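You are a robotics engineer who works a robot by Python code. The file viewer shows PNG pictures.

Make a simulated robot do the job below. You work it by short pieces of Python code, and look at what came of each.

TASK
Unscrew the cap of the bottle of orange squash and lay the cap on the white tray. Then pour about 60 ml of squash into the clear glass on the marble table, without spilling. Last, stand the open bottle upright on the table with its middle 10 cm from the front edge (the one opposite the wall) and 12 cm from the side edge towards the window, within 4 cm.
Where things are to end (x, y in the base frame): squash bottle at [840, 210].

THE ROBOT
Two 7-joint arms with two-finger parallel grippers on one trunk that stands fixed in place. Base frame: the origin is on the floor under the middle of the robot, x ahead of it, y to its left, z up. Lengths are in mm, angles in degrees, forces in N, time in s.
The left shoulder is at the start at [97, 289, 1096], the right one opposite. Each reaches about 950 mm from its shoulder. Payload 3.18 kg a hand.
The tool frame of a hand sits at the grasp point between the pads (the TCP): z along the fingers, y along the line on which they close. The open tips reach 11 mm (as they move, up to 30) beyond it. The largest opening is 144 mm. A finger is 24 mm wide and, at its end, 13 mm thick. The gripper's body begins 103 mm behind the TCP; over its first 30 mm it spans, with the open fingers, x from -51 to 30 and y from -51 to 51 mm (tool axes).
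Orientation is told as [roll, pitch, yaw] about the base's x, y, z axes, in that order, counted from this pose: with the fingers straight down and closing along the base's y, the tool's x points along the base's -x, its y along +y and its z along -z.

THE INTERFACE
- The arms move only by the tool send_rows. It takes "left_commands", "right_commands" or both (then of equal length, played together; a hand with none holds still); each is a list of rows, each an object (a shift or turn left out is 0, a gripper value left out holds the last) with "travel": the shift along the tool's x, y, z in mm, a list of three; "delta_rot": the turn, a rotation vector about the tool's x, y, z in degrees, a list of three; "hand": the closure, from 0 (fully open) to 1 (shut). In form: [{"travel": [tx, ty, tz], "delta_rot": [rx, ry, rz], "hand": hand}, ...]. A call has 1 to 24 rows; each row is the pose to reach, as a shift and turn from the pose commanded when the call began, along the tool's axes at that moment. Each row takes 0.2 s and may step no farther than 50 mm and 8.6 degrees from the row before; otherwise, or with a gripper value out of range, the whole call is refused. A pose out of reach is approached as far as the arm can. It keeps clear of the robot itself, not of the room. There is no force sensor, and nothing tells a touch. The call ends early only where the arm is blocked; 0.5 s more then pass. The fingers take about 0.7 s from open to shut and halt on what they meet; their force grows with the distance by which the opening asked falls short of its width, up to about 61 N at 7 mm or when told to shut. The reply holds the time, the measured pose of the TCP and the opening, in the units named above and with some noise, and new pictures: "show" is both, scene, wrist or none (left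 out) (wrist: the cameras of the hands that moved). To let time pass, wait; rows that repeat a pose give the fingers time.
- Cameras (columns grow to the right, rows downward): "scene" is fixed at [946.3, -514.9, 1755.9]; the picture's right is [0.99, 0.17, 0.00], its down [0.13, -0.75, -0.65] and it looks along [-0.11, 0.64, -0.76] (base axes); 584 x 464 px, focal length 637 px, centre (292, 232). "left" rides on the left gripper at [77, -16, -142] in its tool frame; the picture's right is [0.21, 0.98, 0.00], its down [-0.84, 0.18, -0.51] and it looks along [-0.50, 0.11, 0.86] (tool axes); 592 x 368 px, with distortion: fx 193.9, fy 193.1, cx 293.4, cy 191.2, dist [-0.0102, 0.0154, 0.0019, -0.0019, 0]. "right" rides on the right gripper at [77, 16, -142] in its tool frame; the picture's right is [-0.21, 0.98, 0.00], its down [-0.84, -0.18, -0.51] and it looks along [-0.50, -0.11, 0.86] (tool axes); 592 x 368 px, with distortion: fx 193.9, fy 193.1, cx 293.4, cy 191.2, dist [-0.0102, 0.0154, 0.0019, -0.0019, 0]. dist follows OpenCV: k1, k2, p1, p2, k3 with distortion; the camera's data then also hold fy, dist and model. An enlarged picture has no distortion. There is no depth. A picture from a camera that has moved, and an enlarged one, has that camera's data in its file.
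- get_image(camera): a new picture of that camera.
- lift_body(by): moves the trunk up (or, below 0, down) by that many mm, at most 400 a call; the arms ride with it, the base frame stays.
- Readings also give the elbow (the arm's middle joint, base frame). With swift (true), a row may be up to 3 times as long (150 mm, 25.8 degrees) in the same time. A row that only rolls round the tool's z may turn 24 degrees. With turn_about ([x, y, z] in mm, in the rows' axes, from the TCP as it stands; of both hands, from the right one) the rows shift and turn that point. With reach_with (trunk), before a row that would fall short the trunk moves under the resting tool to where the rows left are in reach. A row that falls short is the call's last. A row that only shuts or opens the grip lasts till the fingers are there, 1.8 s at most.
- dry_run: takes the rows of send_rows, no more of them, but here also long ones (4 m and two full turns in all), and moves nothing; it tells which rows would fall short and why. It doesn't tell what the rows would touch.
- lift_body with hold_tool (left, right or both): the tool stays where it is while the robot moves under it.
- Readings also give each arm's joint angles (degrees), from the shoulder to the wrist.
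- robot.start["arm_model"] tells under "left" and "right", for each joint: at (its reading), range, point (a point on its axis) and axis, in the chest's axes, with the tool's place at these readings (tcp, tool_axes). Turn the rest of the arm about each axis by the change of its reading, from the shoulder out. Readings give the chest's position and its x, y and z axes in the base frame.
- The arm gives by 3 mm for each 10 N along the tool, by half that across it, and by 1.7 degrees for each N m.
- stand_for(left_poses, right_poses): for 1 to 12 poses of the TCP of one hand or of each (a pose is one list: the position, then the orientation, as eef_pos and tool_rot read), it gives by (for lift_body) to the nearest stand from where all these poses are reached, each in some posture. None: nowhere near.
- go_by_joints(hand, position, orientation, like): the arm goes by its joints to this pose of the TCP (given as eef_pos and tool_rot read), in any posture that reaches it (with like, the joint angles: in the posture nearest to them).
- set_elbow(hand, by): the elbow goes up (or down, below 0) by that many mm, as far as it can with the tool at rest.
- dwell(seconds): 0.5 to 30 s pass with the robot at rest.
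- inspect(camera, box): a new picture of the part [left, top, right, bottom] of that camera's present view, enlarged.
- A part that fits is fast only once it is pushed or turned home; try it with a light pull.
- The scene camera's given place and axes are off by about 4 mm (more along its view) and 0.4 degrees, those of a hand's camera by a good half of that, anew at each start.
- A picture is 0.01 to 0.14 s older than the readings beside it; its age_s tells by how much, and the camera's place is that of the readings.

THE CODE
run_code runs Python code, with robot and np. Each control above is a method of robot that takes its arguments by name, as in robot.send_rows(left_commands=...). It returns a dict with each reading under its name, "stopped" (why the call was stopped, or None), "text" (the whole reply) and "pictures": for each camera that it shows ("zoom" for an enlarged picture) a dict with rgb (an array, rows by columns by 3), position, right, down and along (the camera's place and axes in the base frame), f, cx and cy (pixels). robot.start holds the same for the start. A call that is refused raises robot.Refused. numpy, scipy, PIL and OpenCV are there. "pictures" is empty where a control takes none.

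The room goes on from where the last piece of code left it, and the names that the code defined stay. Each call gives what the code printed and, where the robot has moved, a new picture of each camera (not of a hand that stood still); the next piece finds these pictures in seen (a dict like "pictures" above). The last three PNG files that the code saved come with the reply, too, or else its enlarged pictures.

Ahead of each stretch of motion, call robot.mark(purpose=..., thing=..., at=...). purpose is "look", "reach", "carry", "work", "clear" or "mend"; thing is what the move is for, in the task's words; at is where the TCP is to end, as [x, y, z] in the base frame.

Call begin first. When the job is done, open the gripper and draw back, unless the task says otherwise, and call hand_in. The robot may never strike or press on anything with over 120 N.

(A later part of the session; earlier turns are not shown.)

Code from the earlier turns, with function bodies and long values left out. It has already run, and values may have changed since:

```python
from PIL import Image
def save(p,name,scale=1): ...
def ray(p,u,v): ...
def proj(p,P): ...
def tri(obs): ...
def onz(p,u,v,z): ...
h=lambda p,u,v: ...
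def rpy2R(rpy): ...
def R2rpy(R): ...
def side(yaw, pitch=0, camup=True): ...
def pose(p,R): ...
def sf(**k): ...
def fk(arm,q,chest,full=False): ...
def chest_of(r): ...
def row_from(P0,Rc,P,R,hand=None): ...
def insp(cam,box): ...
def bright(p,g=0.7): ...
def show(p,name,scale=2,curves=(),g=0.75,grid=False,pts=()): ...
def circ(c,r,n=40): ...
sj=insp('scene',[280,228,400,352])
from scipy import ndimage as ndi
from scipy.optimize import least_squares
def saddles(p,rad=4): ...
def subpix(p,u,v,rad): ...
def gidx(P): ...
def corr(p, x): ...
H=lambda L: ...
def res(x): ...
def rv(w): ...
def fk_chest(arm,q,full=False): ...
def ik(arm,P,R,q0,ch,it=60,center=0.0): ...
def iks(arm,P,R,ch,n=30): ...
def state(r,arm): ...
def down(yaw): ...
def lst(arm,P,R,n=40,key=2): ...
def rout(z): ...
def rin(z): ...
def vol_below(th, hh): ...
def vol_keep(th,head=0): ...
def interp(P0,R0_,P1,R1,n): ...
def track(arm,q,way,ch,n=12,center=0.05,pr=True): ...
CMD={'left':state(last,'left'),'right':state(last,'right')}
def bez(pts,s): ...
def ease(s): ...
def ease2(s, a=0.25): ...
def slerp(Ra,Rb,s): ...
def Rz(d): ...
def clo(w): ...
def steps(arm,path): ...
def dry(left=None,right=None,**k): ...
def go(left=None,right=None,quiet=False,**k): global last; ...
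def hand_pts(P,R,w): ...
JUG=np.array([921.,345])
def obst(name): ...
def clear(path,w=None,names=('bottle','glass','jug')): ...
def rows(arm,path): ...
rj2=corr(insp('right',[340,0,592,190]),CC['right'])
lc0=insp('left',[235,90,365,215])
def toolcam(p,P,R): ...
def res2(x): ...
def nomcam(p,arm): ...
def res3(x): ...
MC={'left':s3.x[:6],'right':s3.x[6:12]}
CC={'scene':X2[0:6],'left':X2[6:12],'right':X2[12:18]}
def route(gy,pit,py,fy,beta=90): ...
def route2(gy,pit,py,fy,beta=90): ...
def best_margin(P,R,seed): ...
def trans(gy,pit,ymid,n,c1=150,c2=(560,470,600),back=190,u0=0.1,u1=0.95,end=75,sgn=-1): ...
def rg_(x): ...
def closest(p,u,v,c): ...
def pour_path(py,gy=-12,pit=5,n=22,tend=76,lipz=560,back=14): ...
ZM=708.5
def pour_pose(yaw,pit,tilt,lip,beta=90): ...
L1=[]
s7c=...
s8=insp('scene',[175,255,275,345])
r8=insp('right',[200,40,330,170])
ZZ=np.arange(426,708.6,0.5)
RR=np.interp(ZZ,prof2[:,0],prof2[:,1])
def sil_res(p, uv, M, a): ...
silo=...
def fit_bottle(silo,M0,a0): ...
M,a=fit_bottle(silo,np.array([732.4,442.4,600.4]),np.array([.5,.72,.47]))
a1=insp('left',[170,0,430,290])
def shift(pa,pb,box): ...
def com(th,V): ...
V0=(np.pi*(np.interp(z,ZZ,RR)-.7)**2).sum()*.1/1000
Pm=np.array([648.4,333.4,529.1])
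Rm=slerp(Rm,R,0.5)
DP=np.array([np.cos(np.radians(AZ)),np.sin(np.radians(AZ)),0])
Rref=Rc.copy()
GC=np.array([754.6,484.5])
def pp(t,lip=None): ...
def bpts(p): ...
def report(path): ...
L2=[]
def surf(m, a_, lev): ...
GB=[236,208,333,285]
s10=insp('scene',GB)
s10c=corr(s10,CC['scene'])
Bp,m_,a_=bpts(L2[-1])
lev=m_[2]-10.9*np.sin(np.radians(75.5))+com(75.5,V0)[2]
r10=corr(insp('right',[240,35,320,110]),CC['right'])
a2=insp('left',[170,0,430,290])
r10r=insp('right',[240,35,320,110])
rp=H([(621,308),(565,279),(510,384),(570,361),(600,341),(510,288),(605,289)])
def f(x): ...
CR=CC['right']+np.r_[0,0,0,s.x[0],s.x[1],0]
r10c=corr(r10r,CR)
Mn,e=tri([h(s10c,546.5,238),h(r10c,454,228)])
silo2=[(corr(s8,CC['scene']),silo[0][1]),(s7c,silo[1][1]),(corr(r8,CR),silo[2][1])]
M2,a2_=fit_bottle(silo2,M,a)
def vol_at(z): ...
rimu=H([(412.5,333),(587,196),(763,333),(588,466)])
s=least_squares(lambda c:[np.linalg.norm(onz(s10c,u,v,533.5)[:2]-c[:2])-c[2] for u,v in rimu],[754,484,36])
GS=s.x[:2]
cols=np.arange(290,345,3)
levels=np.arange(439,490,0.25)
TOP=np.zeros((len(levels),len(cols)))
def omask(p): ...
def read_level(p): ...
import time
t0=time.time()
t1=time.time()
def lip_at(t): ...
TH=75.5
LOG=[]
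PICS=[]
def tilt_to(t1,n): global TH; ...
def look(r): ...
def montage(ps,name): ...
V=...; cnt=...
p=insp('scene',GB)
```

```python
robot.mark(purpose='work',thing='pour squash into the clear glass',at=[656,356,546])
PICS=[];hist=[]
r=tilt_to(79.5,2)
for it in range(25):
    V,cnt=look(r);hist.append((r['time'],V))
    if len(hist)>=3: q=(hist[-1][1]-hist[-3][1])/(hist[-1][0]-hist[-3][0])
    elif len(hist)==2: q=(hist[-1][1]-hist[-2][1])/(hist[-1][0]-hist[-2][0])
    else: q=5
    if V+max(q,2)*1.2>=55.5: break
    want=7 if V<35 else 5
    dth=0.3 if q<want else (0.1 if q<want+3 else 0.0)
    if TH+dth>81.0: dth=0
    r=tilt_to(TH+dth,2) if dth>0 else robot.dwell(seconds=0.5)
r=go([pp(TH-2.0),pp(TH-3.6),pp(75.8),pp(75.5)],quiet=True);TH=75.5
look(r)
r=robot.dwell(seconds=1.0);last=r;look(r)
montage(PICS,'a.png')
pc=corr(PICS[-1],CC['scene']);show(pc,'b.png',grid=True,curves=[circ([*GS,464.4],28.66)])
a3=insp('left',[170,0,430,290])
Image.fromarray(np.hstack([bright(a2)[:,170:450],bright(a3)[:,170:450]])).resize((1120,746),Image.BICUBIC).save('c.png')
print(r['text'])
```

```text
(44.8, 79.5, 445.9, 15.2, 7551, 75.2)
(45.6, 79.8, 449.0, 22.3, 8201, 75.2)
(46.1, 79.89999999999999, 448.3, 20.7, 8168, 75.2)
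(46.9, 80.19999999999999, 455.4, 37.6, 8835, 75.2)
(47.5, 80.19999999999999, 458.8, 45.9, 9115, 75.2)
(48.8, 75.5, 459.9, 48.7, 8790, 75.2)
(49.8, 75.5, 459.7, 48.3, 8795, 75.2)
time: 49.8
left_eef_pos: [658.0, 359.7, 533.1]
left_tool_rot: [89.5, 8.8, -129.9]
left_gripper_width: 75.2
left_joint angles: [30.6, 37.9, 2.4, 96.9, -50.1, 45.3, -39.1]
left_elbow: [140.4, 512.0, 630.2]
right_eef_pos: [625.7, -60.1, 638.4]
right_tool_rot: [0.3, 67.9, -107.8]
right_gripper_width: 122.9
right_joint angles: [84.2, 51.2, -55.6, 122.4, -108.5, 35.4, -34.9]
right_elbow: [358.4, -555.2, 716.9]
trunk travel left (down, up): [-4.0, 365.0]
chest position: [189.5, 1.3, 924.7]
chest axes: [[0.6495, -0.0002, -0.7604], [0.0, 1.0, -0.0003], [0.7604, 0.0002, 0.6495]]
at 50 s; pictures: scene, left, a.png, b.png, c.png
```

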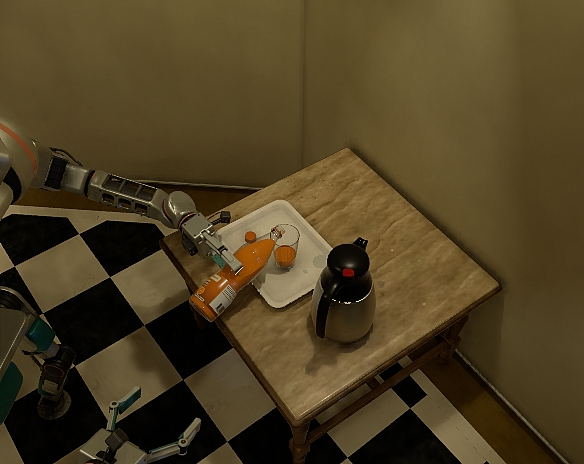

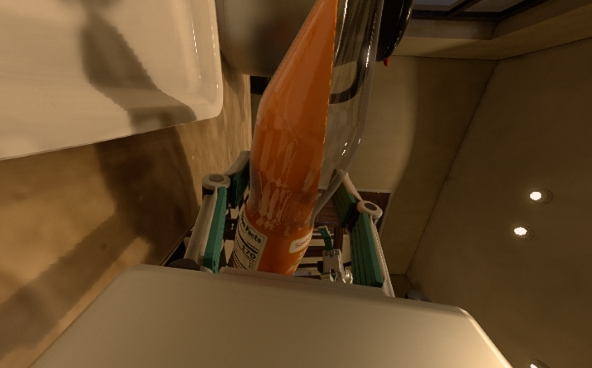

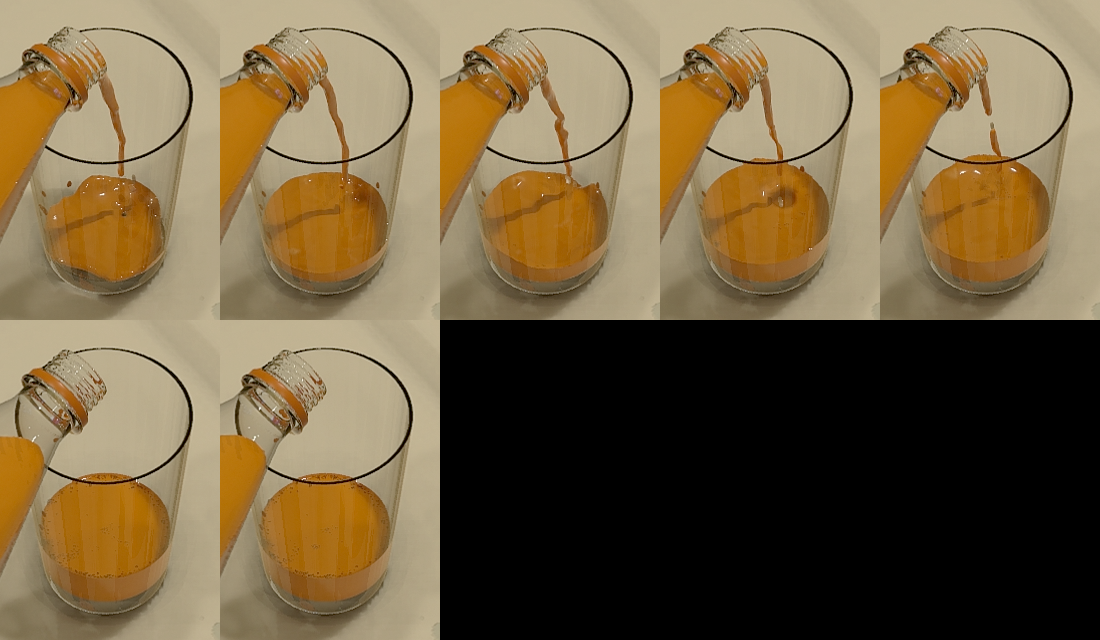

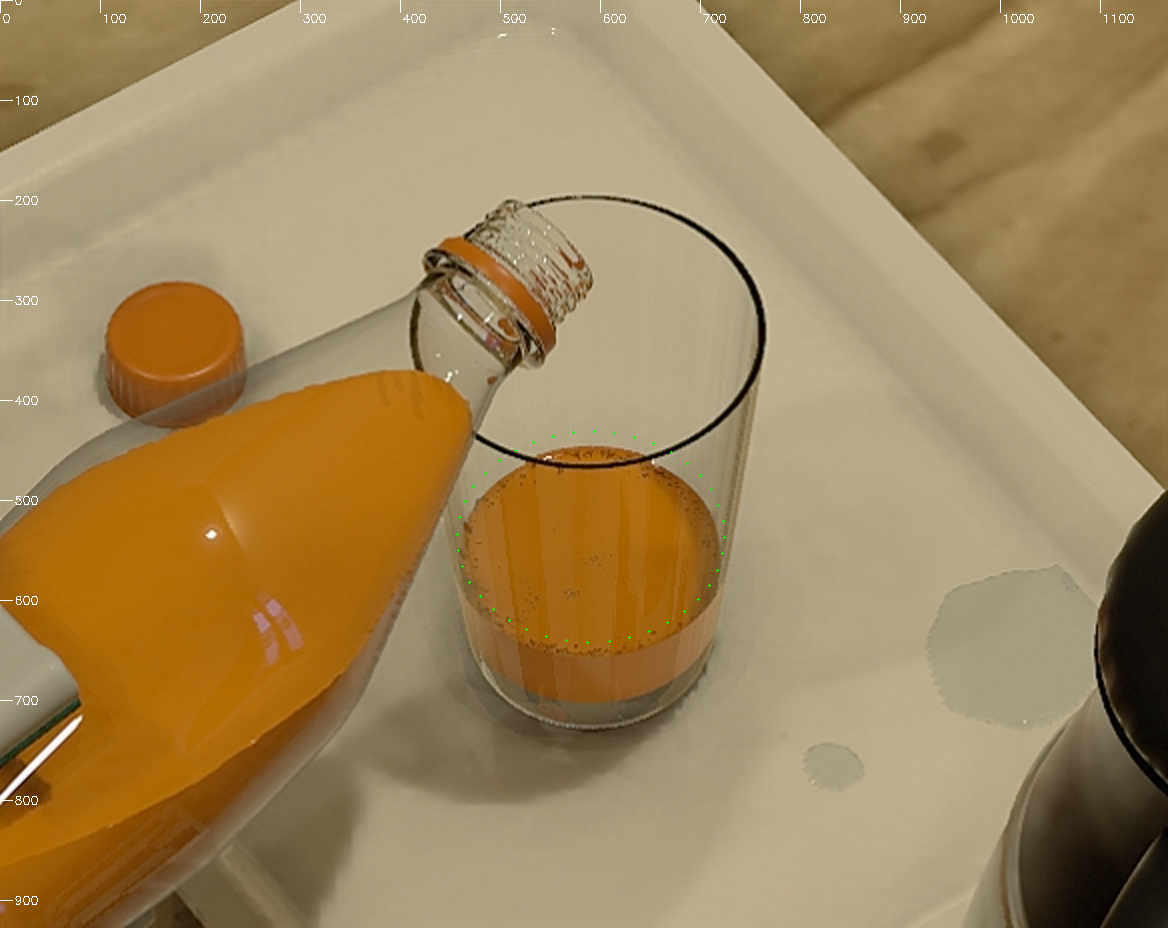

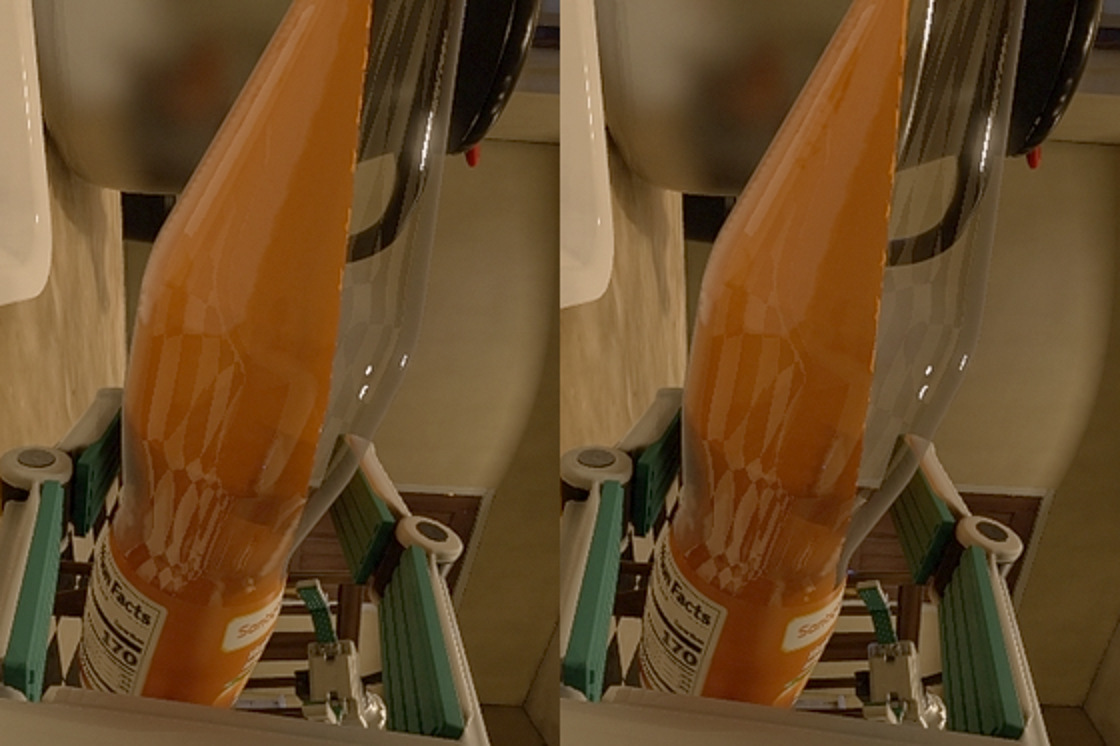

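```python
def zr(p,u,v,c):
    return [(z,round(float(np.linalg.norm(onz(p,u,v,z)[:2]-c)),1)) for z in (434,436,438,440,442)]
print('bottom front',zr(pc,*H([(590,702)])[0],GS))
sp=H([(463,550),(592,446),(721,550),(590,656),(500,627),(680,627),(680,474),(505,474)])
s=least_squares(lambda c:[np.linalg.norm(onz(pc,u,v,c[0])[:2]-GS)-c[1] for u,v in sp],[460,28]);print('surface',s.x,vol_at(s.x[0]))
r11=corr(insp('right',[265,55,310,105]),CR);show(r11,'a.png',grid=True,curves=[circ([*GC,439],26.2),circ([*GC,459.7],28.2),circ([*GC,533.5],36.26)])
# level in the bottle from the left camera, before and after
def edge(p):
    I=p['rgb'].astype(float);m=((I[...,0]-I[...,1])>0.36*I[...,0])&(I[...,0]>70)
    out=[]
    for v in range(20,200,10):
        idx=np.nonzero(m[v,280:365])[0]
        out.append((280+idx.max()+.5,v))
    return out
def vol_level(th,rel):
    t=np.radians(th);z=np.arange(428,708.5,.25);r_=np.interp(z,ZZ,RR)-0.7;r_[z>684]=10.9
    hh=ZM*np.cos(t)+rel;c=np.clip((z*np.cos(t)-hh)/np.sin(t)/r_,-1,1)
    return (r_*r_*(np.arccos(c)-c*np.sqrt(1-c*c))).sum()*.25/1000
P1,R1=pp(75.5)[:2];Mt=Rm.T@(M2-Pm);At=Rm.T@a2_
for name,p in (('before',a2),('after',a3)):
    pt=corr(nomcam(p,'left'),MC['left']);Z=[]
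    # upward direction in the tool frame, from the camera's own axes
    Bw=np.stack([p['right'],p['down'],p['along']],1);pn=nomcam(p,'left');Bt=np.stack([pn['right'],pn['down'],pn['along']],1)
    up=Bt@Bw.T@[0,0,1]
    for u,v in edge(p):
        o,d=ray(pt,u,v);X_=o+np.arange(60,260,.1)[:,None]*d;z=(X_-Mt)@At+ZM
        rad=np.linalg.norm((X_-Mt)-np.outer(z-ZM,At),axis=1);k=np.nonzero(rad<np.interp(z,ZZ,RR)-.7)[0]
        if len(k): Z.append(((X_[k[0]]-Mt)@up,(X_[k[-1]]-Mt)@up))
    Z=np.array(Z);th=np.degrees(np.arccos(up@At));lv=np.median(Z.max(1));print(name,th,Z.T.round(1),vol_level(th,lv))
```

```text
bottom front [(434, 21.7), (436, 23.2), (438, 24.7), (440, 26.2), (442, 27.7)]
surface [459.34  28.21] 47.24661811605776
before 76.18372735571056 [[-17.7 -17.7 -18.1 -18.  -18.  -17.6 -18.  -17.6 -17.5 -17.5 -17.8 -17.8 -17.7 -17.7 -17.1 -17.4 -17.6 -17.2]
 [-11.4 -10.9 -10.9 -10.3  -9.8  -8.7  -8.6  -7.5  -6.9  -6.2  -6.   -5.3  -4.7  -4.2  -3.3  -3.5  -3.9  -3.7]] 851.037732637544
after 76.16785493121722 [[-21.9 -22.  -21.7 -21.7 -21.8 -21.8 -21.8 -21.5 -21.5 -21.5 -21.5 -21.9 -21.9 -21.9 -21.9 -22.2 -21.6 -21.4]
 [-17.2 -16.8 -15.8 -15.4 -14.9 -14.5 -14.  -12.9 -12.4 -11.8 -11.2 -11.2 -10.8 -10.4 -10.1 -10.5  -9.6  -9.4]] 807.308025459675
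at 50 s; pictures: a.png
```

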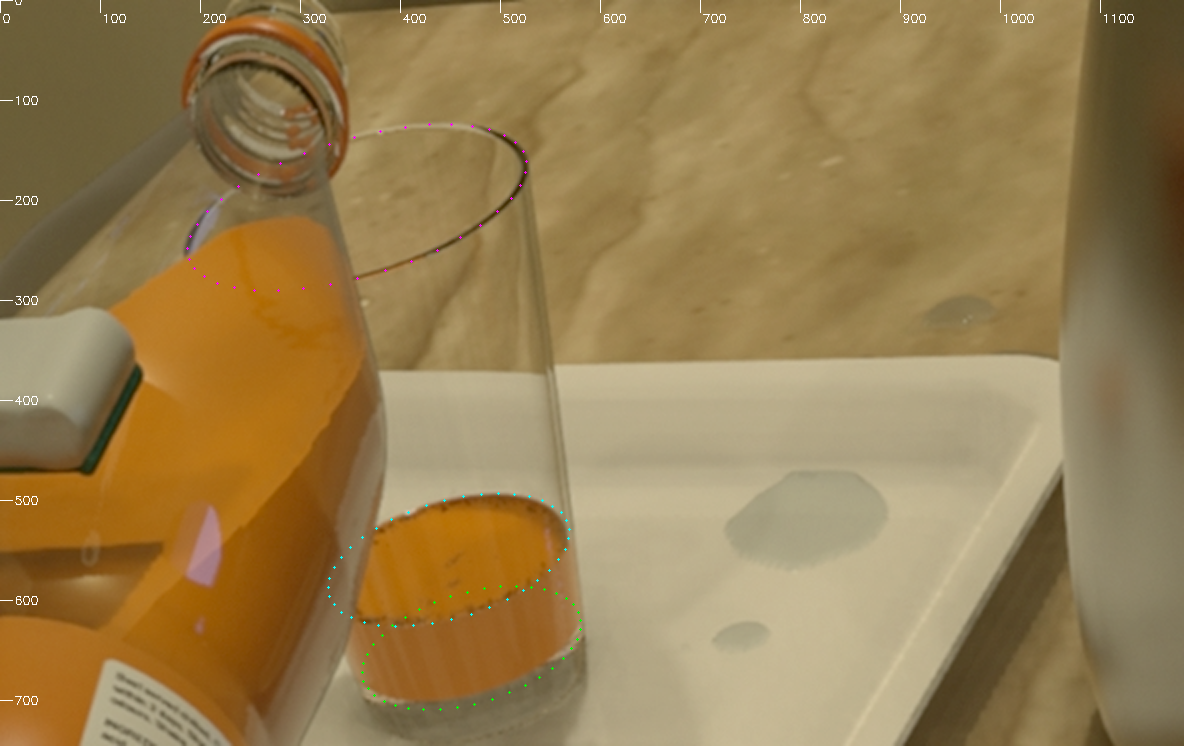

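```python
print('from bottle',vol_level(76.18,-17.7)-vol_level(76.17,-21.8))
robot.mark(purpose='work',thing='pour squash into the clear glass',at=[656,356,546])
PICS=[]
r=go([pp(75.5+4.7*ease(i/6)) for i in range(1,7)],quiet=True);TH=80.2
t_on=r['time'];prev=48.3
for it in range(14):
    V,cnt=look(r)
    el=r['time']-t_on
    if (V>=58.5 and el>0.9) or V>=63 or el>6: break
    if it in (2,4,6,8) and V<56: r=tilt_to(TH+0.15,1)
    else: r=robot.dwell(seconds=0.5)
r=go([pp(TH-2.0),pp(TH-3.6),pp(75.8),pp(75.5)],quiet=True);TH=75.5
look(r)
montage(PICS,'a.png')
pc=corr(insp('scene',GB),CC['scene']);print(read_level(pc));show(pc,'b.png',grid=True,curves=[circ([*GS,465.3],28.75)])
a4=insp('left',[170,0,430,290])
def bottle_level(p):
    pt=corr(nomcam(p,'left'),MC['left']);Z=[]
    Bw=np.stack([p['right'],p['down'],p['along']],1);pn=nomcam(p,'left');Bt=np.stack([pn['right'],pn['down'],pn['along']],1)
    up=Bt@Bw.T@[0,0,1]
    for u,v in edge(p):
        o,d=ray(pt,u,v);X_=o+np.arange(60,260,.1)[:,None]*d;z=(X_-Mt)@At+ZM
        rad=np.linalg.norm((X_-Mt)-np.outer(z-ZM,At),axis=1);k=np.nonzero(rad<np.interp(z,ZZ,RR)-.7)[0]
        if len(k): Z.append((X_[k[0]]-Mt)@up)
    th=np.degrees(np.arccos(up@At));return th,np.mean(Z),vol_level(th,np.mean(Z))
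print([bottle_level(p) for p in (a2,a3,a4)])
```

```text
from bottle 44.315510291574014
(51.3, 80.2, 461.2, 52.0, 9035, 75.2)
(51.9, 80.2, 463.0, 56.5, 9367, 75.2)
(52.5, 80.2, 464.3, 59.8, 9575, 75.2)
(53.8, 75.5, 466.1, 64.6, 9546, 75.2)
(466.04564739697884, 64.359328796442, 9542)
[(np.float64(76.18372735571056), np.float64(-17.662982072341116), np.float64(755.858802058369)), (np.float64(76.16785493121722), np.float64(-21.74942191493842), np.float64(711.8829428234505)), (np.float64(76.27233582857299), np.float64(-22.44554321630734), np.float64(700.9202446841505))]
at 54 s; pictures: scene, a.png, b.png
```

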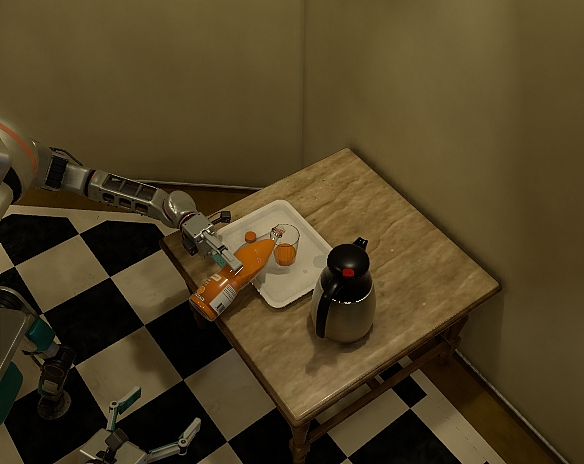

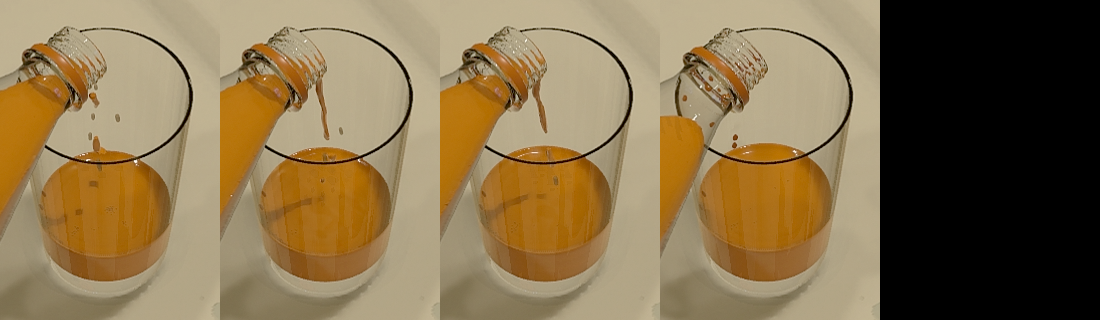

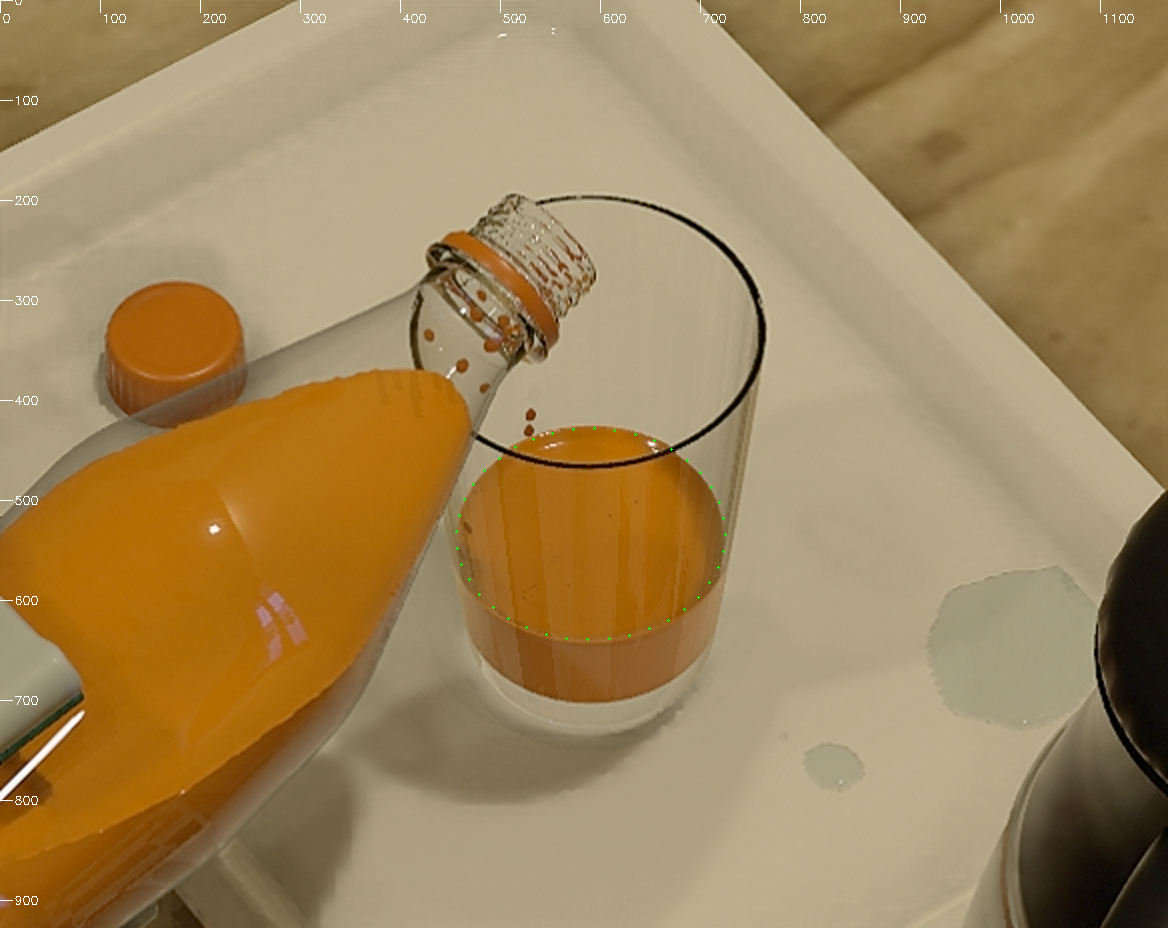

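```python
r8n=corr(r8,CR);sjn=corr(sj,CC['scene'])
rjj=insp('right',[300,0,400,125]);rjc=corr(rjj,CR);show(rjc,'a.png',grid=True,g=0.55)
print(tri([h(sjn,440,826),h(r8n,1105,321),h(rj2,745,596)]))
print('left corner',tri([h(sjn,403,800),h(r8n,1083,305)]),'right corner',tri([h(sjn,472,815),h(r8n,1130,305)]))
st=corr(insp('scene',[215,290,365,440]),CC['scene'])
hd=np.array([[*(JUG+np.array([-.34,-.94])*r_+np.array([.94,-.34])*w_),z] for z in np.arange(475,650,8.) for w_ in(-13,13) for r_ in (np.interp(z,[475,560,610,645],[120,120,100,55]),)])
show(st,'b.png',grid=True,curves=[circ([840,210,426],39),circ([830,200,426],39),hd])
lo=corr(lc0,CC['left'])
```

```text
(array([883.2, 229.1, 501.6]), [1.8, 1.4, 1.0])
left corner (array([871.5, 228.9, 512.4]), [1.3, 1.3]) right corner (array([893.4, 230.2, 504.6]), [0.7, 0.7])
at 54 s; pictures: a.png, b.png
```

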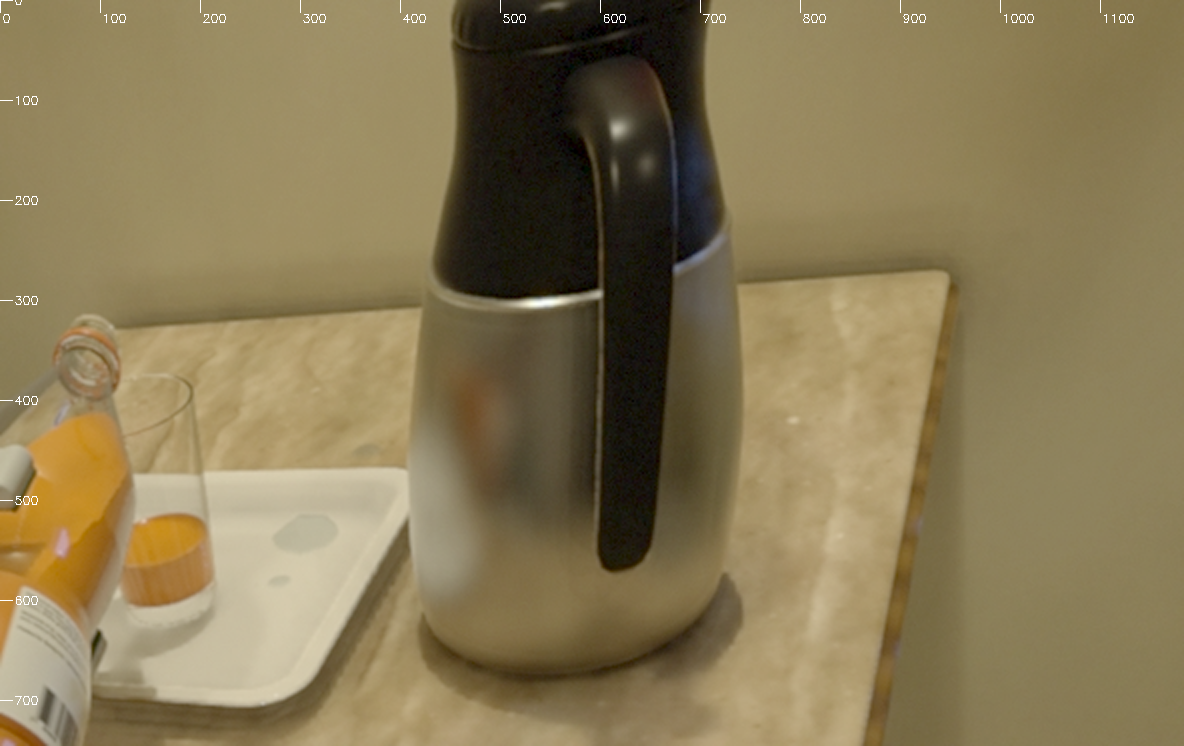

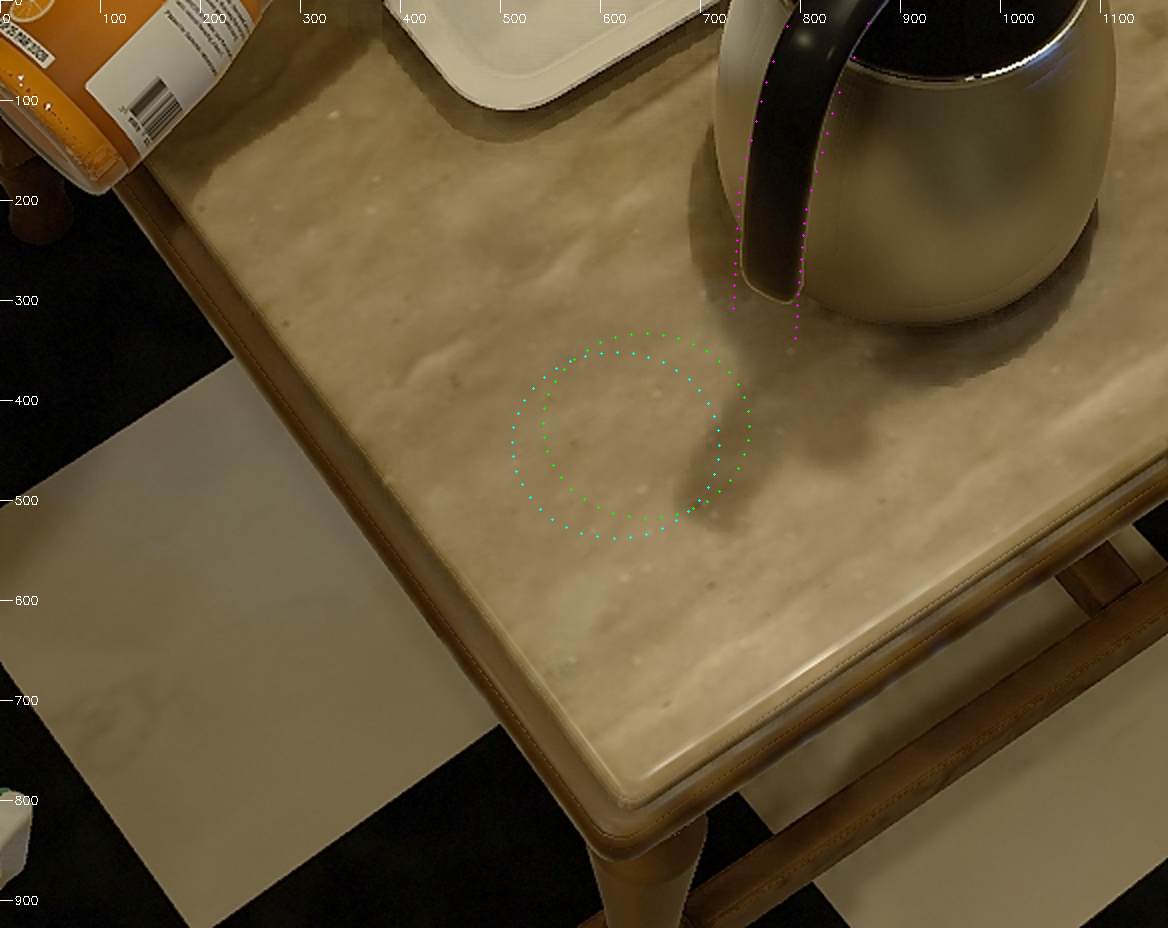

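```python
Pc,Rc=CMD['left']
# in-hand pose (commanded frame) from the refit
MOUTH=Rref.T@(M2-L1[-1][0]);AX=Rref.T@a2_
a_now=Rc@AX;m_now=Pc+Rc@MOUTH;print(m_now,np.degrees(np.arccos(a_now[2])))
tn=np.degrees(np.arccos(a_now[2]));hx=np.cross([0,0,1],a_now);hx/=np.linalg.norm(hx)
Rup0=rv(-hx*np.radians(tn))@Rc;y0=np.degrees(np.arctan2(Rup0[1,2],Rup0[0,2]));print('yaw when upright',y0)
FY=3;ZGr=554
def from_grip(Gp,tilt,dyaw):
    R_=Rz(dyaw)@rv(hx*np.radians(tilt-tn))@Rc
    m=np.array(Gp)+(R_@AX)*(ZM-ZGr);return m-R_@MOUTH,R_,1.0
Gs=m_now-a_now*(ZM-ZGr);Ge=np.array([817,203,ZGr+13.])
n=24;L3=[]
for i in range(1,n+1):
    t=i/n
    tilt=tn*(1-ease2(t/0.75,0.35))
    s=ease2((t-0.12)/0.88,0.35)
    xy=bez([Gs[:2],[700,290],[750,222],Ge[:2]],s)
    z=Gs[2]+(Ge[2]+9-Gs[2])*ease(t/0.5)-9*ease((t-0.62)/0.38)
    L3.append(from_grip([*xy,z],tilt,(FY-y0)*ease2((t-0.2)/0.75,0.35)))
report(L3);t=dry(L3)
Pe,Re=L3[-1][:2]
dry(L3[1::2]+[(Pe+[10,-3,-15],Re),(Pe+[10,-3,-15]-Re[:,2]*120,Re),(Pe+[-190,0,70],Re)])
Q=np.array(track('left',np.array(last['left_joint angles']),[p[:2] for p in L3],chest_of(last),n=2,pr=False,center=0));print(Q[::3].round(0),Q[-1].round(0))
```

```text
[747.47 476.81 571.43] 76.13956440148613
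yaw when upright -34.54610029197718
[657. 357. 537.] tilt 75.6 mouth [747. 477. 574.] B-glass 15 B-jug 118 H-glass 107 H-jug 150 zB 472 505 zH 467 519
[657. 357. 539.] tilt 74.1 mouth [747. 476. 580.] B-glass 20 B-jug 119 H-glass 105 H-jug 149 zB 472 508 zH 469 524
[657. 357. 543.] tilt 71.5 mouth [746. 474. 590.] B-glass 27 B-jug 121 H-glass 102 H-jug 149 zB 470 514 zH 473 532
[658. 355. 547.] tilt 67.9 mouth [744. 470. 603.] B-glass 36 B-jug 122 H-glass 98 H-jug 147 zB 467 519 zH 478 542
[659. 352. 552.] tilt 63.2 mouth [743. 463. 620.] B-glass 47 B-jug 123 H-glass 94 H-jug 143 zB 463 527 zH 483 555
[662. 347. 557.] tilt 57.5 mouth [741. 452. 638.] B-glass 59 B-jug 123 H-glass 90 H-jug 138 zB 457 536 zH 487 570
[666. 340. 562.] tilt 51.1 mouth [738. 438. 657.] B-glass 71 B-jug 124 H-glass 86 H-jug 132 zB 452 547 zH 491 585
[671. 331. 567.] tilt 44.6 mouth [735. 421. 675.] B-glass 84 B-jug 123 H-glass 84 H-jug 126 zB 449 557 zH 496 601
[677. 321. 571.] tilt 38.1 mouth [732. 401. 691.] B-glass 98 B-jug 121 H-glass 85 H-jug 120 zB 447 570 zH 502 None
[685. 308. 574.] tilt 31.6 mouth [730. 377. 705.] B-glass 112 B-jug 119 H-glass 89 H-jug 114 zB 446 583 zH 507 None
[695. 294. 576.] tilt 25.1 mouth [730. 352. 715.] B-glass 126 B-jug 114 H-glass 98 H-jug 108 zB 445 602 zH 512 None
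[704. 281. 577.] tilt 18.6 mouth [731. 325. 722.] B-glass 139 B-jug 111 H-glass 107 H-jug 102 zB 444 699 zH 516 None
[715. 268. 577.] tilt 12.9 mouth [734. 300. 727.] B-glass 150 B-jug 102 H-glass 118 H-jug 97 zB 443 None zH 520 None
[726. 255. 577.] tilt 8.3 mouth [741. 276. 729.] B-glass 162 B-jug 93 H-glass 130 H-jug 91 zB 444 None zH 523 None
[738. 244. 577.] tilt 4.6 mouth [749. 256. 730.] B-glass 171 B-jug 83 H-glass 139 H-jug 86 zB 445 None zH 526 None
[750. 233. 576.] tilt 2.1 mouth [760. 239. 730.] B-glass 179 B-jug 70 H-glass 149 H-jug 81 zB 446 None zH 528 None
[762. 223. 575.] tilt 0.5 mouth [772. 226. 729.] B-glass 187 B-jug 58 H-glass 158 H-jug 75 zB 446 None zH 528 None
[774. 216. 574.] tilt 0.0 mouth [783. 217. 728.] B-glass 194 B-jug 48 H-glass 166 H-jug 67 zB 445 None zH 528 None
[784. 210. 573.] tilt 0.0 mouth [793. 212. 727.] B-glass 201 B-jug 39 H-glass 172 H-jug 58 zB 444 None zH 526 None
[792. 206. 571.] tilt 0.0 mouth [801. 208. 725.] B-glass 206 B-jug 33 H-glass 177 H-jug 50 zB 442 None zH 525 None
[799. 203. 570.] tilt 0.0 mouth [808. 206. 724.] B-glass 210 B-jug 28 H-glass 181 H-jug 44 zB 441 None zH 523 None
[804. 202. 569.] tilt 0.0 mouth [813. 204. 723.] B-glass 212 B-jug 24 H-glass 183 H-jug 39 zB 440 None zH 522 None
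[807. 201. 568.] tilt 0.0 mouth [816. 203. 722.] B-glass 214 B-jug 22 H-glass 184 H-jug 36 zB 439 None zH 521 None
[808. 200. 568.] tilt 0.0 mouth [817. 203. 722.] B-glass 214 B-jug 21 H-glass 185 H-jug 35 zB 439 None zH 521 None
L steps (np.float64(16.8), np.float64(7.2))
every row is in reach
L steps (np.float64(120.0), np.float64(14.3))
every row is in reach
[[ 31.  38.   2.  98. -50.  44. -39.]
 [ 30.  39.   3. 100. -53.  42. -42.]
 [ 30.  39.   3. 106. -59.  35. -48.]
 [ 32.  40.  -5. 113. -70.  15. -46.]
 [ 53.  54. -41. 117. -47. -31. -55.]
 [ 61.  43. -49. 115. -33. -50. -74.]
 [ 65.  32. -49. 109. -30. -60. -79.]
 [ 67.  27. -49. 104. -31. -62. -79.]] [ 68.  27. -49. 103. -31. -62. -79.]
at 54 s; pictures: scene
```

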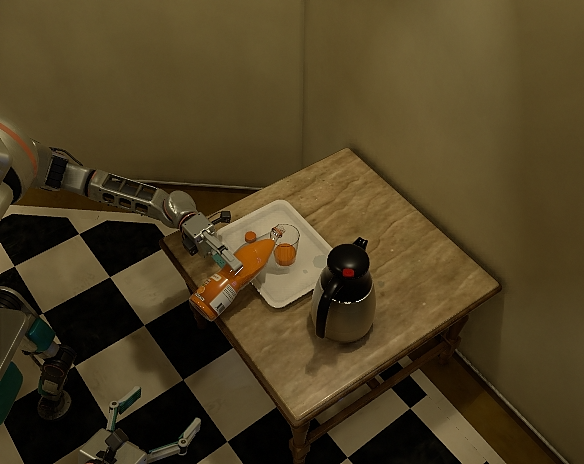

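```python
Ge=np.array([819,202,ZGr+13.]);L3=[]
for i in range(1,n+1):
    t=i/n
    tilt=tn*(1-ease2(t/0.75,0.35))
    s=ease2((t-0.12)/0.88,0.35)
    xy=bez([Gs[:2],[715,315],[765,222],Ge[:2]],s)
    z=Gs[2]+(Ge[2]+13-Gs[2])*ease(t/0.5)-13*ease((t-0.62)/0.38)
    L3.append(from_grip([*xy,z],tilt,(FY-y0)*ease2((t-0.2)/0.75,0.35)))
report(L3[4::2]);t=dry(L3)
if 'every row' in t:
    robot.mark(purpose='carry',thing='open bottle to its place on the table',at=[818,198,554])
    r=go(L3)
    s12=corr(insp('scene',[240,262,360,390]),CC['scene']);r12=corr(insp('right',[265,0,395,190]),CR)
    Bp,m_,a_=bpts(L3[-1])
    show(s12,'a.png',grid=True,curves=[Bp[-32:],Bp[64:96]]);show(r12,'b.png',grid=True,curves=[Bp[-32:],Bp[64:96]])
    a5=insp('left',[170,0,430,290]);print(shift(a4,a5,(200,280,320,350)));show(a5,'c.png',grid=True)
```

```text
[660. 354. 554.] tilt 63.2 mouth [744. 464. 621.] B-glass 47 B-jug 123 H-glass 92 H-jug 142 zB 463 528 zH 484 556
[669. 346. 565.] tilt 51.1 mouth [741. 443. 660.] B-glass 68 B-jug 122 H-glass 80 H-jug 129 zB 454 544 zH 494 515
[684. 330. 574.] tilt 38.1 mouth [739. 410. 695.] B-glass 91 B-jug 115 H-glass 74 H-jug 114 zB 450 558 zH 505 537
[704. 305. 580.] tilt 25.1 mouth [740. 363. 719.] B-glass 116 B-jug 104 H-glass 85 H-jug 99 zB 449 574 zH 516 540
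[726. 277. 581.] tilt 12.9 mouth [746. 309. 731.] B-glass 142 B-jug 88 H-glass 108 H-jug 85 zB 447 605 zH 524 549
[749. 250. 581.] tilt 4.6 mouth [760. 263. 734.] B-glass 164 B-jug 72 H-glass 132 H-jug 75 zB 449 None zH 530 None
[771. 226. 579.] tilt 0.5 mouth [781. 229. 733.] B-glass 184 B-jug 49 H-glass 155 H-jug 67 zB 449 None zH 532 None
[790. 210. 575.] tilt 0.0 mouth [799. 212. 729.] B-glass 201 B-jug 33 H-glass 172 H-jug 52 zB 446 None zH 528 None
[803. 203. 571.] tilt 0.0 mouth [812. 205. 725.] B-glass 211 B-jug 25 H-glass 182 H-jug 40 zB 442 None zH 524 None
[809. 200. 568.] tilt 0.0 mouth [818. 202. 722.] B-glass 215 B-jug 21 H-glass 185 H-jug 34 zB 439 None zH 521 None
L steps (np.float64(17.8), np.float64(7.2))
every row is in reach
time: 59.5
left_eef_pos: [808.6, 200.4, 565.9]
left_tool_rot: [36.1, 81.6, -140.5]
left_gripper_width: 75.2
left_joint angles: [68.1, 26.9, -49.3, 102.6, -30.1, -62.8, -78.1]
left_elbow: [328.1, 430.5, 601.2]
right_eef_pos: [625.8, -60.2, 638.2]
right_tool_rot: [0.2, 67.9, -107.8]
right_gripper_width: 122.9
right_joint angles: [84.2, 51.2, -55.6, 122.4, -108.6, 35.5, -34.9]
right_elbow: [359.9, -556.7, 715.7]
left joints allow a turn about the tool's z of: [170.0, -100.0]
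trunk travel left (down, up): [-4.0, 365.0]
chest position: [189.8, 1.2, 924.4]
chest axes: [[0.6487, -0.0001, -0.7611], [0.0, 1.0, -0.0002], [0.7611, 0.0001, 0.6487]]
left err [-1.49  0.95 -1.63] [-0.15  0.44  0.12]
right err [ 0.8 -0.2 -1.8] [-0.12 -0.04  0.01]
((-0.05383279955708531, -0.178817799841255), 0.6988721810005329)
at 60 s; pictures: scene, left, a.png, b.png, c.png
```

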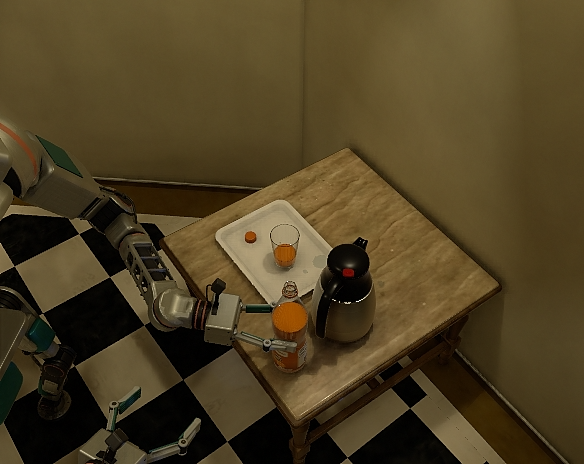

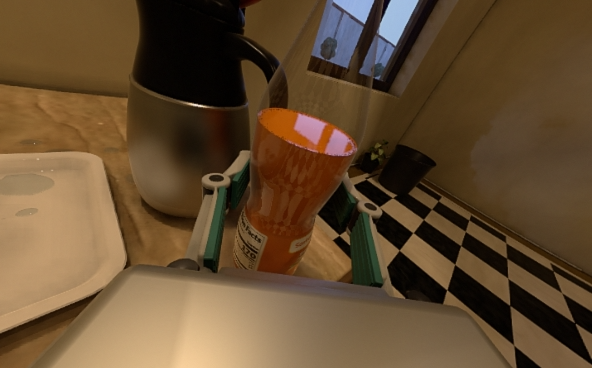

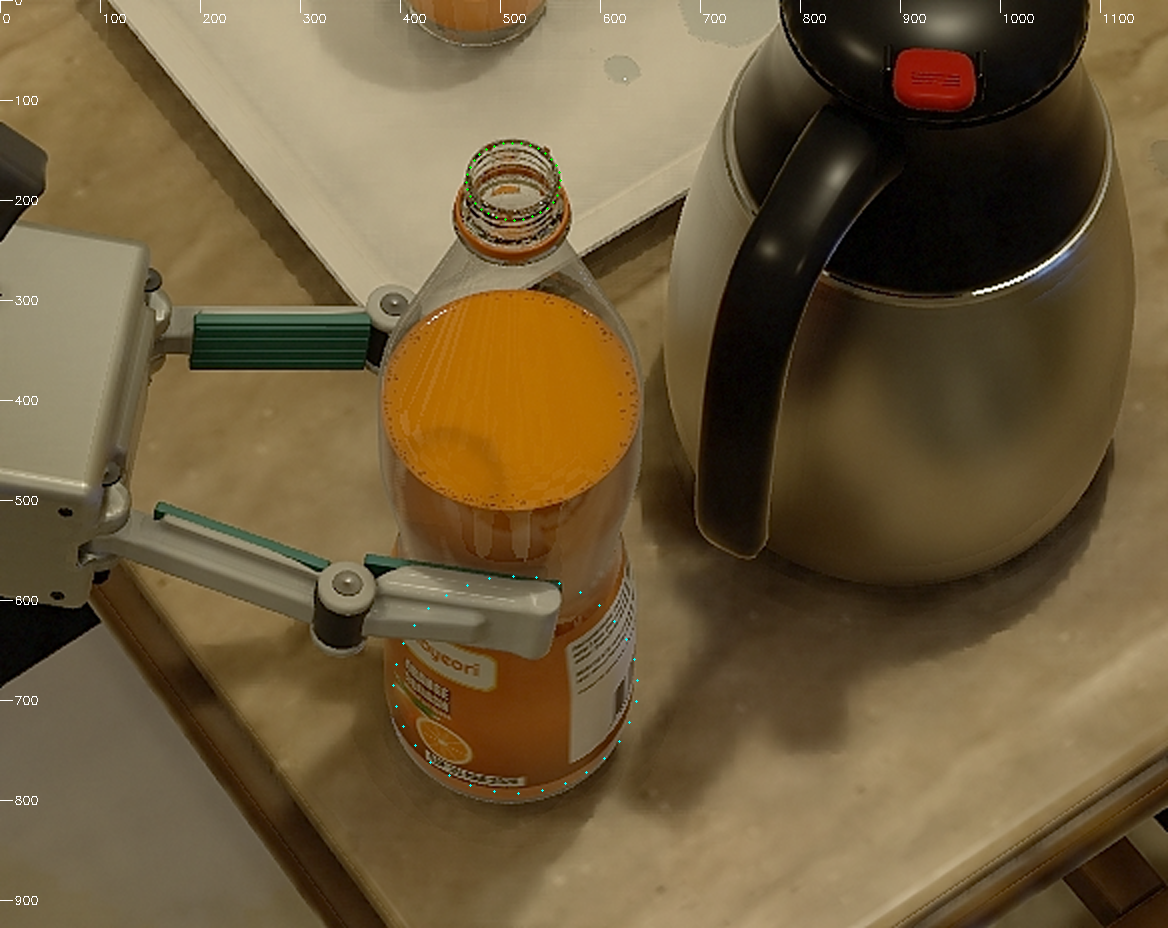

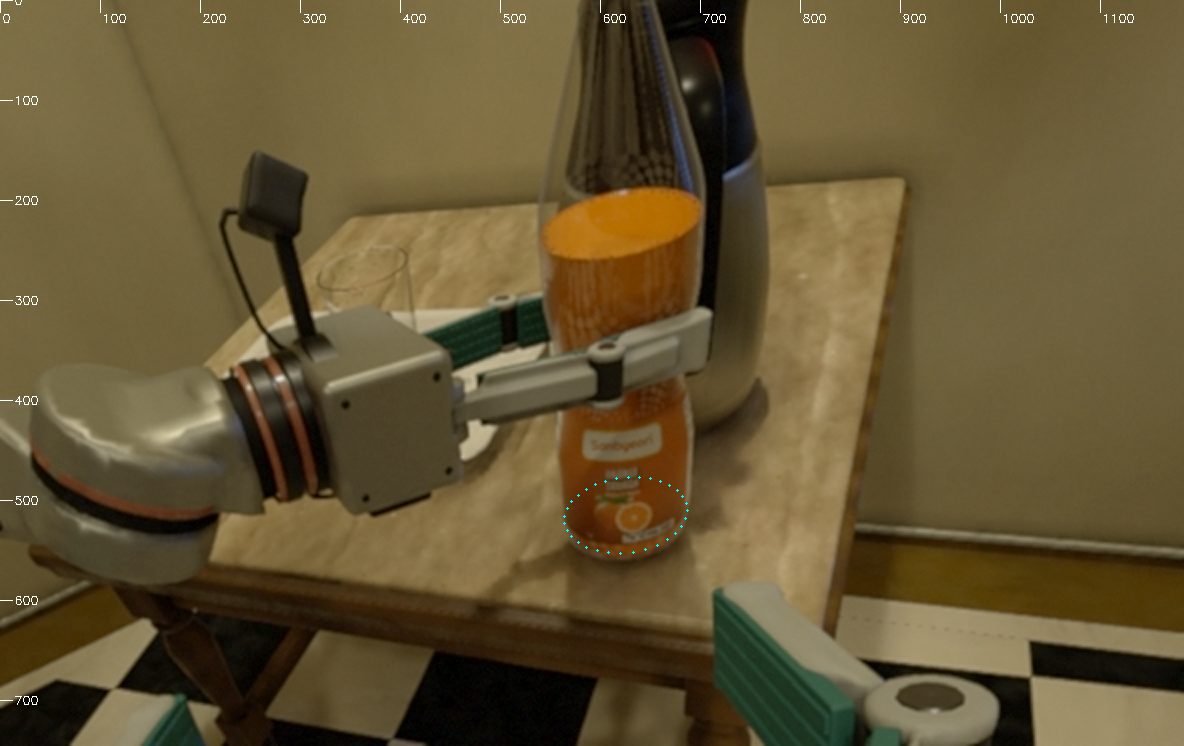

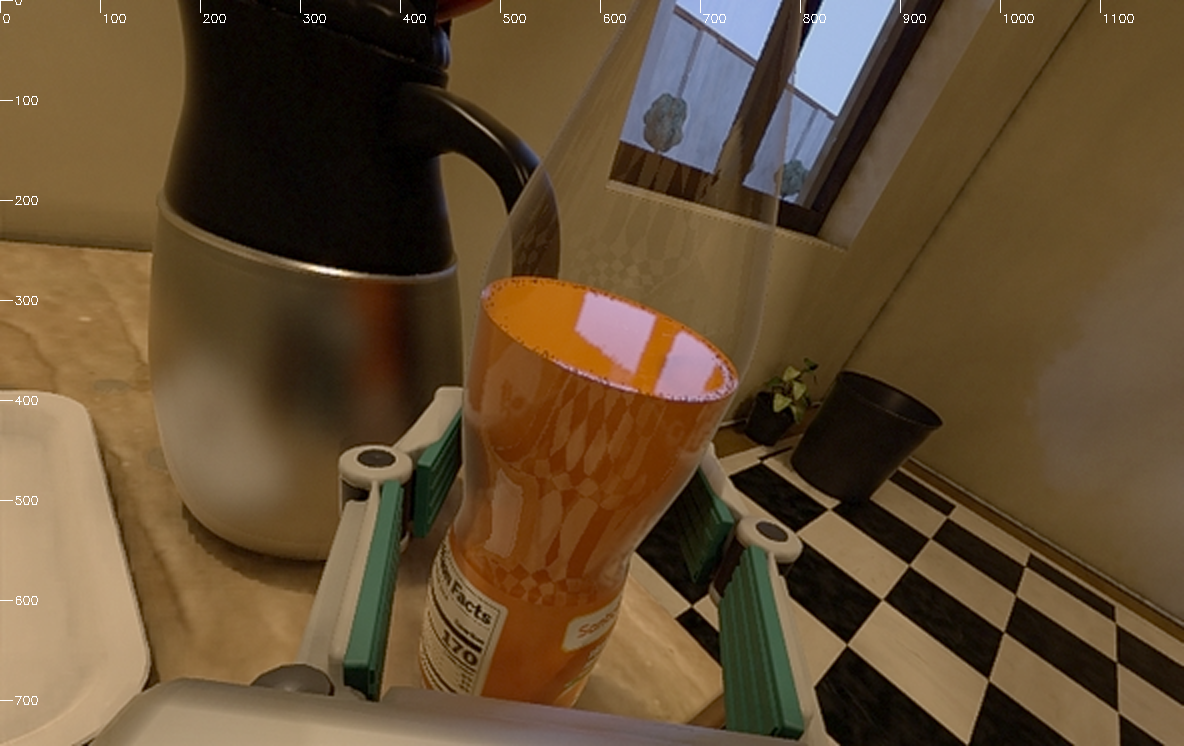

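```python
silo3=[(s12,H([(466,178),(560,178),(513,139),(440,262),(410,312),(383,370),(379,410),(387,480),(386,620),(386,680),(400,740),(440,785),(510,803),(580,785),(622,738),(636,660),(636,600),(641,450),(641,390),(610,305),(585,262)])),
(r12,H([(578,10),(560,90),(541,190),(541,250),(553,320),(558,470),(563,520),(580,548),(620,560),(665,551),(690,515),(693,450),(700,280),(705,210),(690,125),(660,20)]))]
M3,a3_=fit_bottle(silo3,m_,np.array([0.01,0.005,1])/np.linalg.norm([0.01,0.005,1]))
print('base',M3-a3_*(ZM-426),'planned mouth',m_)
lq=[(s12,H([(385,400),(513,290),(639,400),(510,510)])),(r12,H([(545,240),(590,259),(700,207),(650,188)]))]
s=least_squares(lambda c:[np.linalg.norm(onz(p,u,v,c[2])[:2]-c[:2])-c[3] for p,Lp in lq for u,v in Lp],[818,202,610,37.5]);print(s.x,'level below mouth',M3[2]-s.x[2],'was',708.5-611.6)
```

```text
mouth [819.23 202.85 720.87] tilt 0.9935832158991712 az 68.84405059528618 res [ 0.5 -0.3  0.6  1.1 -0.8  0.2  0.4 -0.6 -0.8 -0.3 -0.5  0.4 -0.1  0.8  0.5  0.7 -0.2 -0.3 -0.5 -0.5  0.8  1.   1.7  0.6 -0.1 -1.9  0.7  0.5 -0.7
  0.1  2.4  1.1  0.2 -0.4  0.  -0.3 -0.7]
base [817.46 198.28 438.41] planned mouth [819.  202.  721.5]
[818.62 201.81 612.06  37.13] level below mouth 108.80060742757553 was 96.89999999999998
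at 60 s; pictures: none, as the robot has not moved
```

```python
P0,Rc=CMD['left']
w=np.cross(a3_,[0,0,1])*0.7;Rn=rv(w)@Rc
Pe=P0+[8.5,-1.0,-13.8]
robot.mark(purpose='carry',thing='open bottle to its place on the table',at=[817,199,552.5])
n=7
L4=[(P0+np.r_[(Pe-P0)[:2]*ease(min(1,i/4.5)),(Pe-P0)[2]*ease(i/n)],slerp(Rc,Rn,ease(min(1,i/4))),1.0) for i in range(1,n+1)]
r=go(L4)
s13=corr(insp('scene',[240,262,360,390]),CC['scene']);r13=corr(insp('right',[300,50,370,160]),CR)
cv=[circ([827,200.5,708.5],12.8),circ([827,200.5,432],38.8)]
show(s13,'a.png',grid=True,curves=cv);show(r13,'b.png',grid=True,curves=cv[1:])
a6=insp('left',[170,0,430,290]);print(shift(a5,a6,(200,280,320,350)))
```

```text
time: 61.2
left_eef_pos: [818.6, 197.9, 553.8]
left_tool_rot: [33.7, 82.3, -142.8]
left_gripper_width: 75.2
left_joint angles: [68.8, 25.9, -49.9, 99.0, -32.7, -61.2, -76.6]
left_elbow: [333.4, 426.8, 597.4]
right_eef_pos: [625.5, -60.4, 638.6]
right_tool_rot: [0.3, 67.9, -107.7]
right_gripper_width: 122.9
right_joint angles: [84.2, 51.2, -55.6, 122.4, -108.5, 35.5, -34.9]
right_elbow: [357.4, -555.7, 717.1]
left joints allow a turn about the tool's z of: [170.0, -100.0]
trunk travel left (down, up): [-4.0, 365.0]
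chest position: [189.2, 1.1, 924.7]
chest axes: [[0.6497, 0.0, -0.7602], [0.0, 1.0, 0.0], [0.7602, 0.0, 0.6497]]
left err [ 0.01 -0.55  0.07] [-0.1   0.35  0.2 ]
right err [ 0.5 -0.4 -1.4] [-0.13 -0.08  0.02]
((0.018801818577294682, 0.02492087739474158), 0.9509518533945084)
at 61 s; pictures: scene, left, a.png, b.png
```

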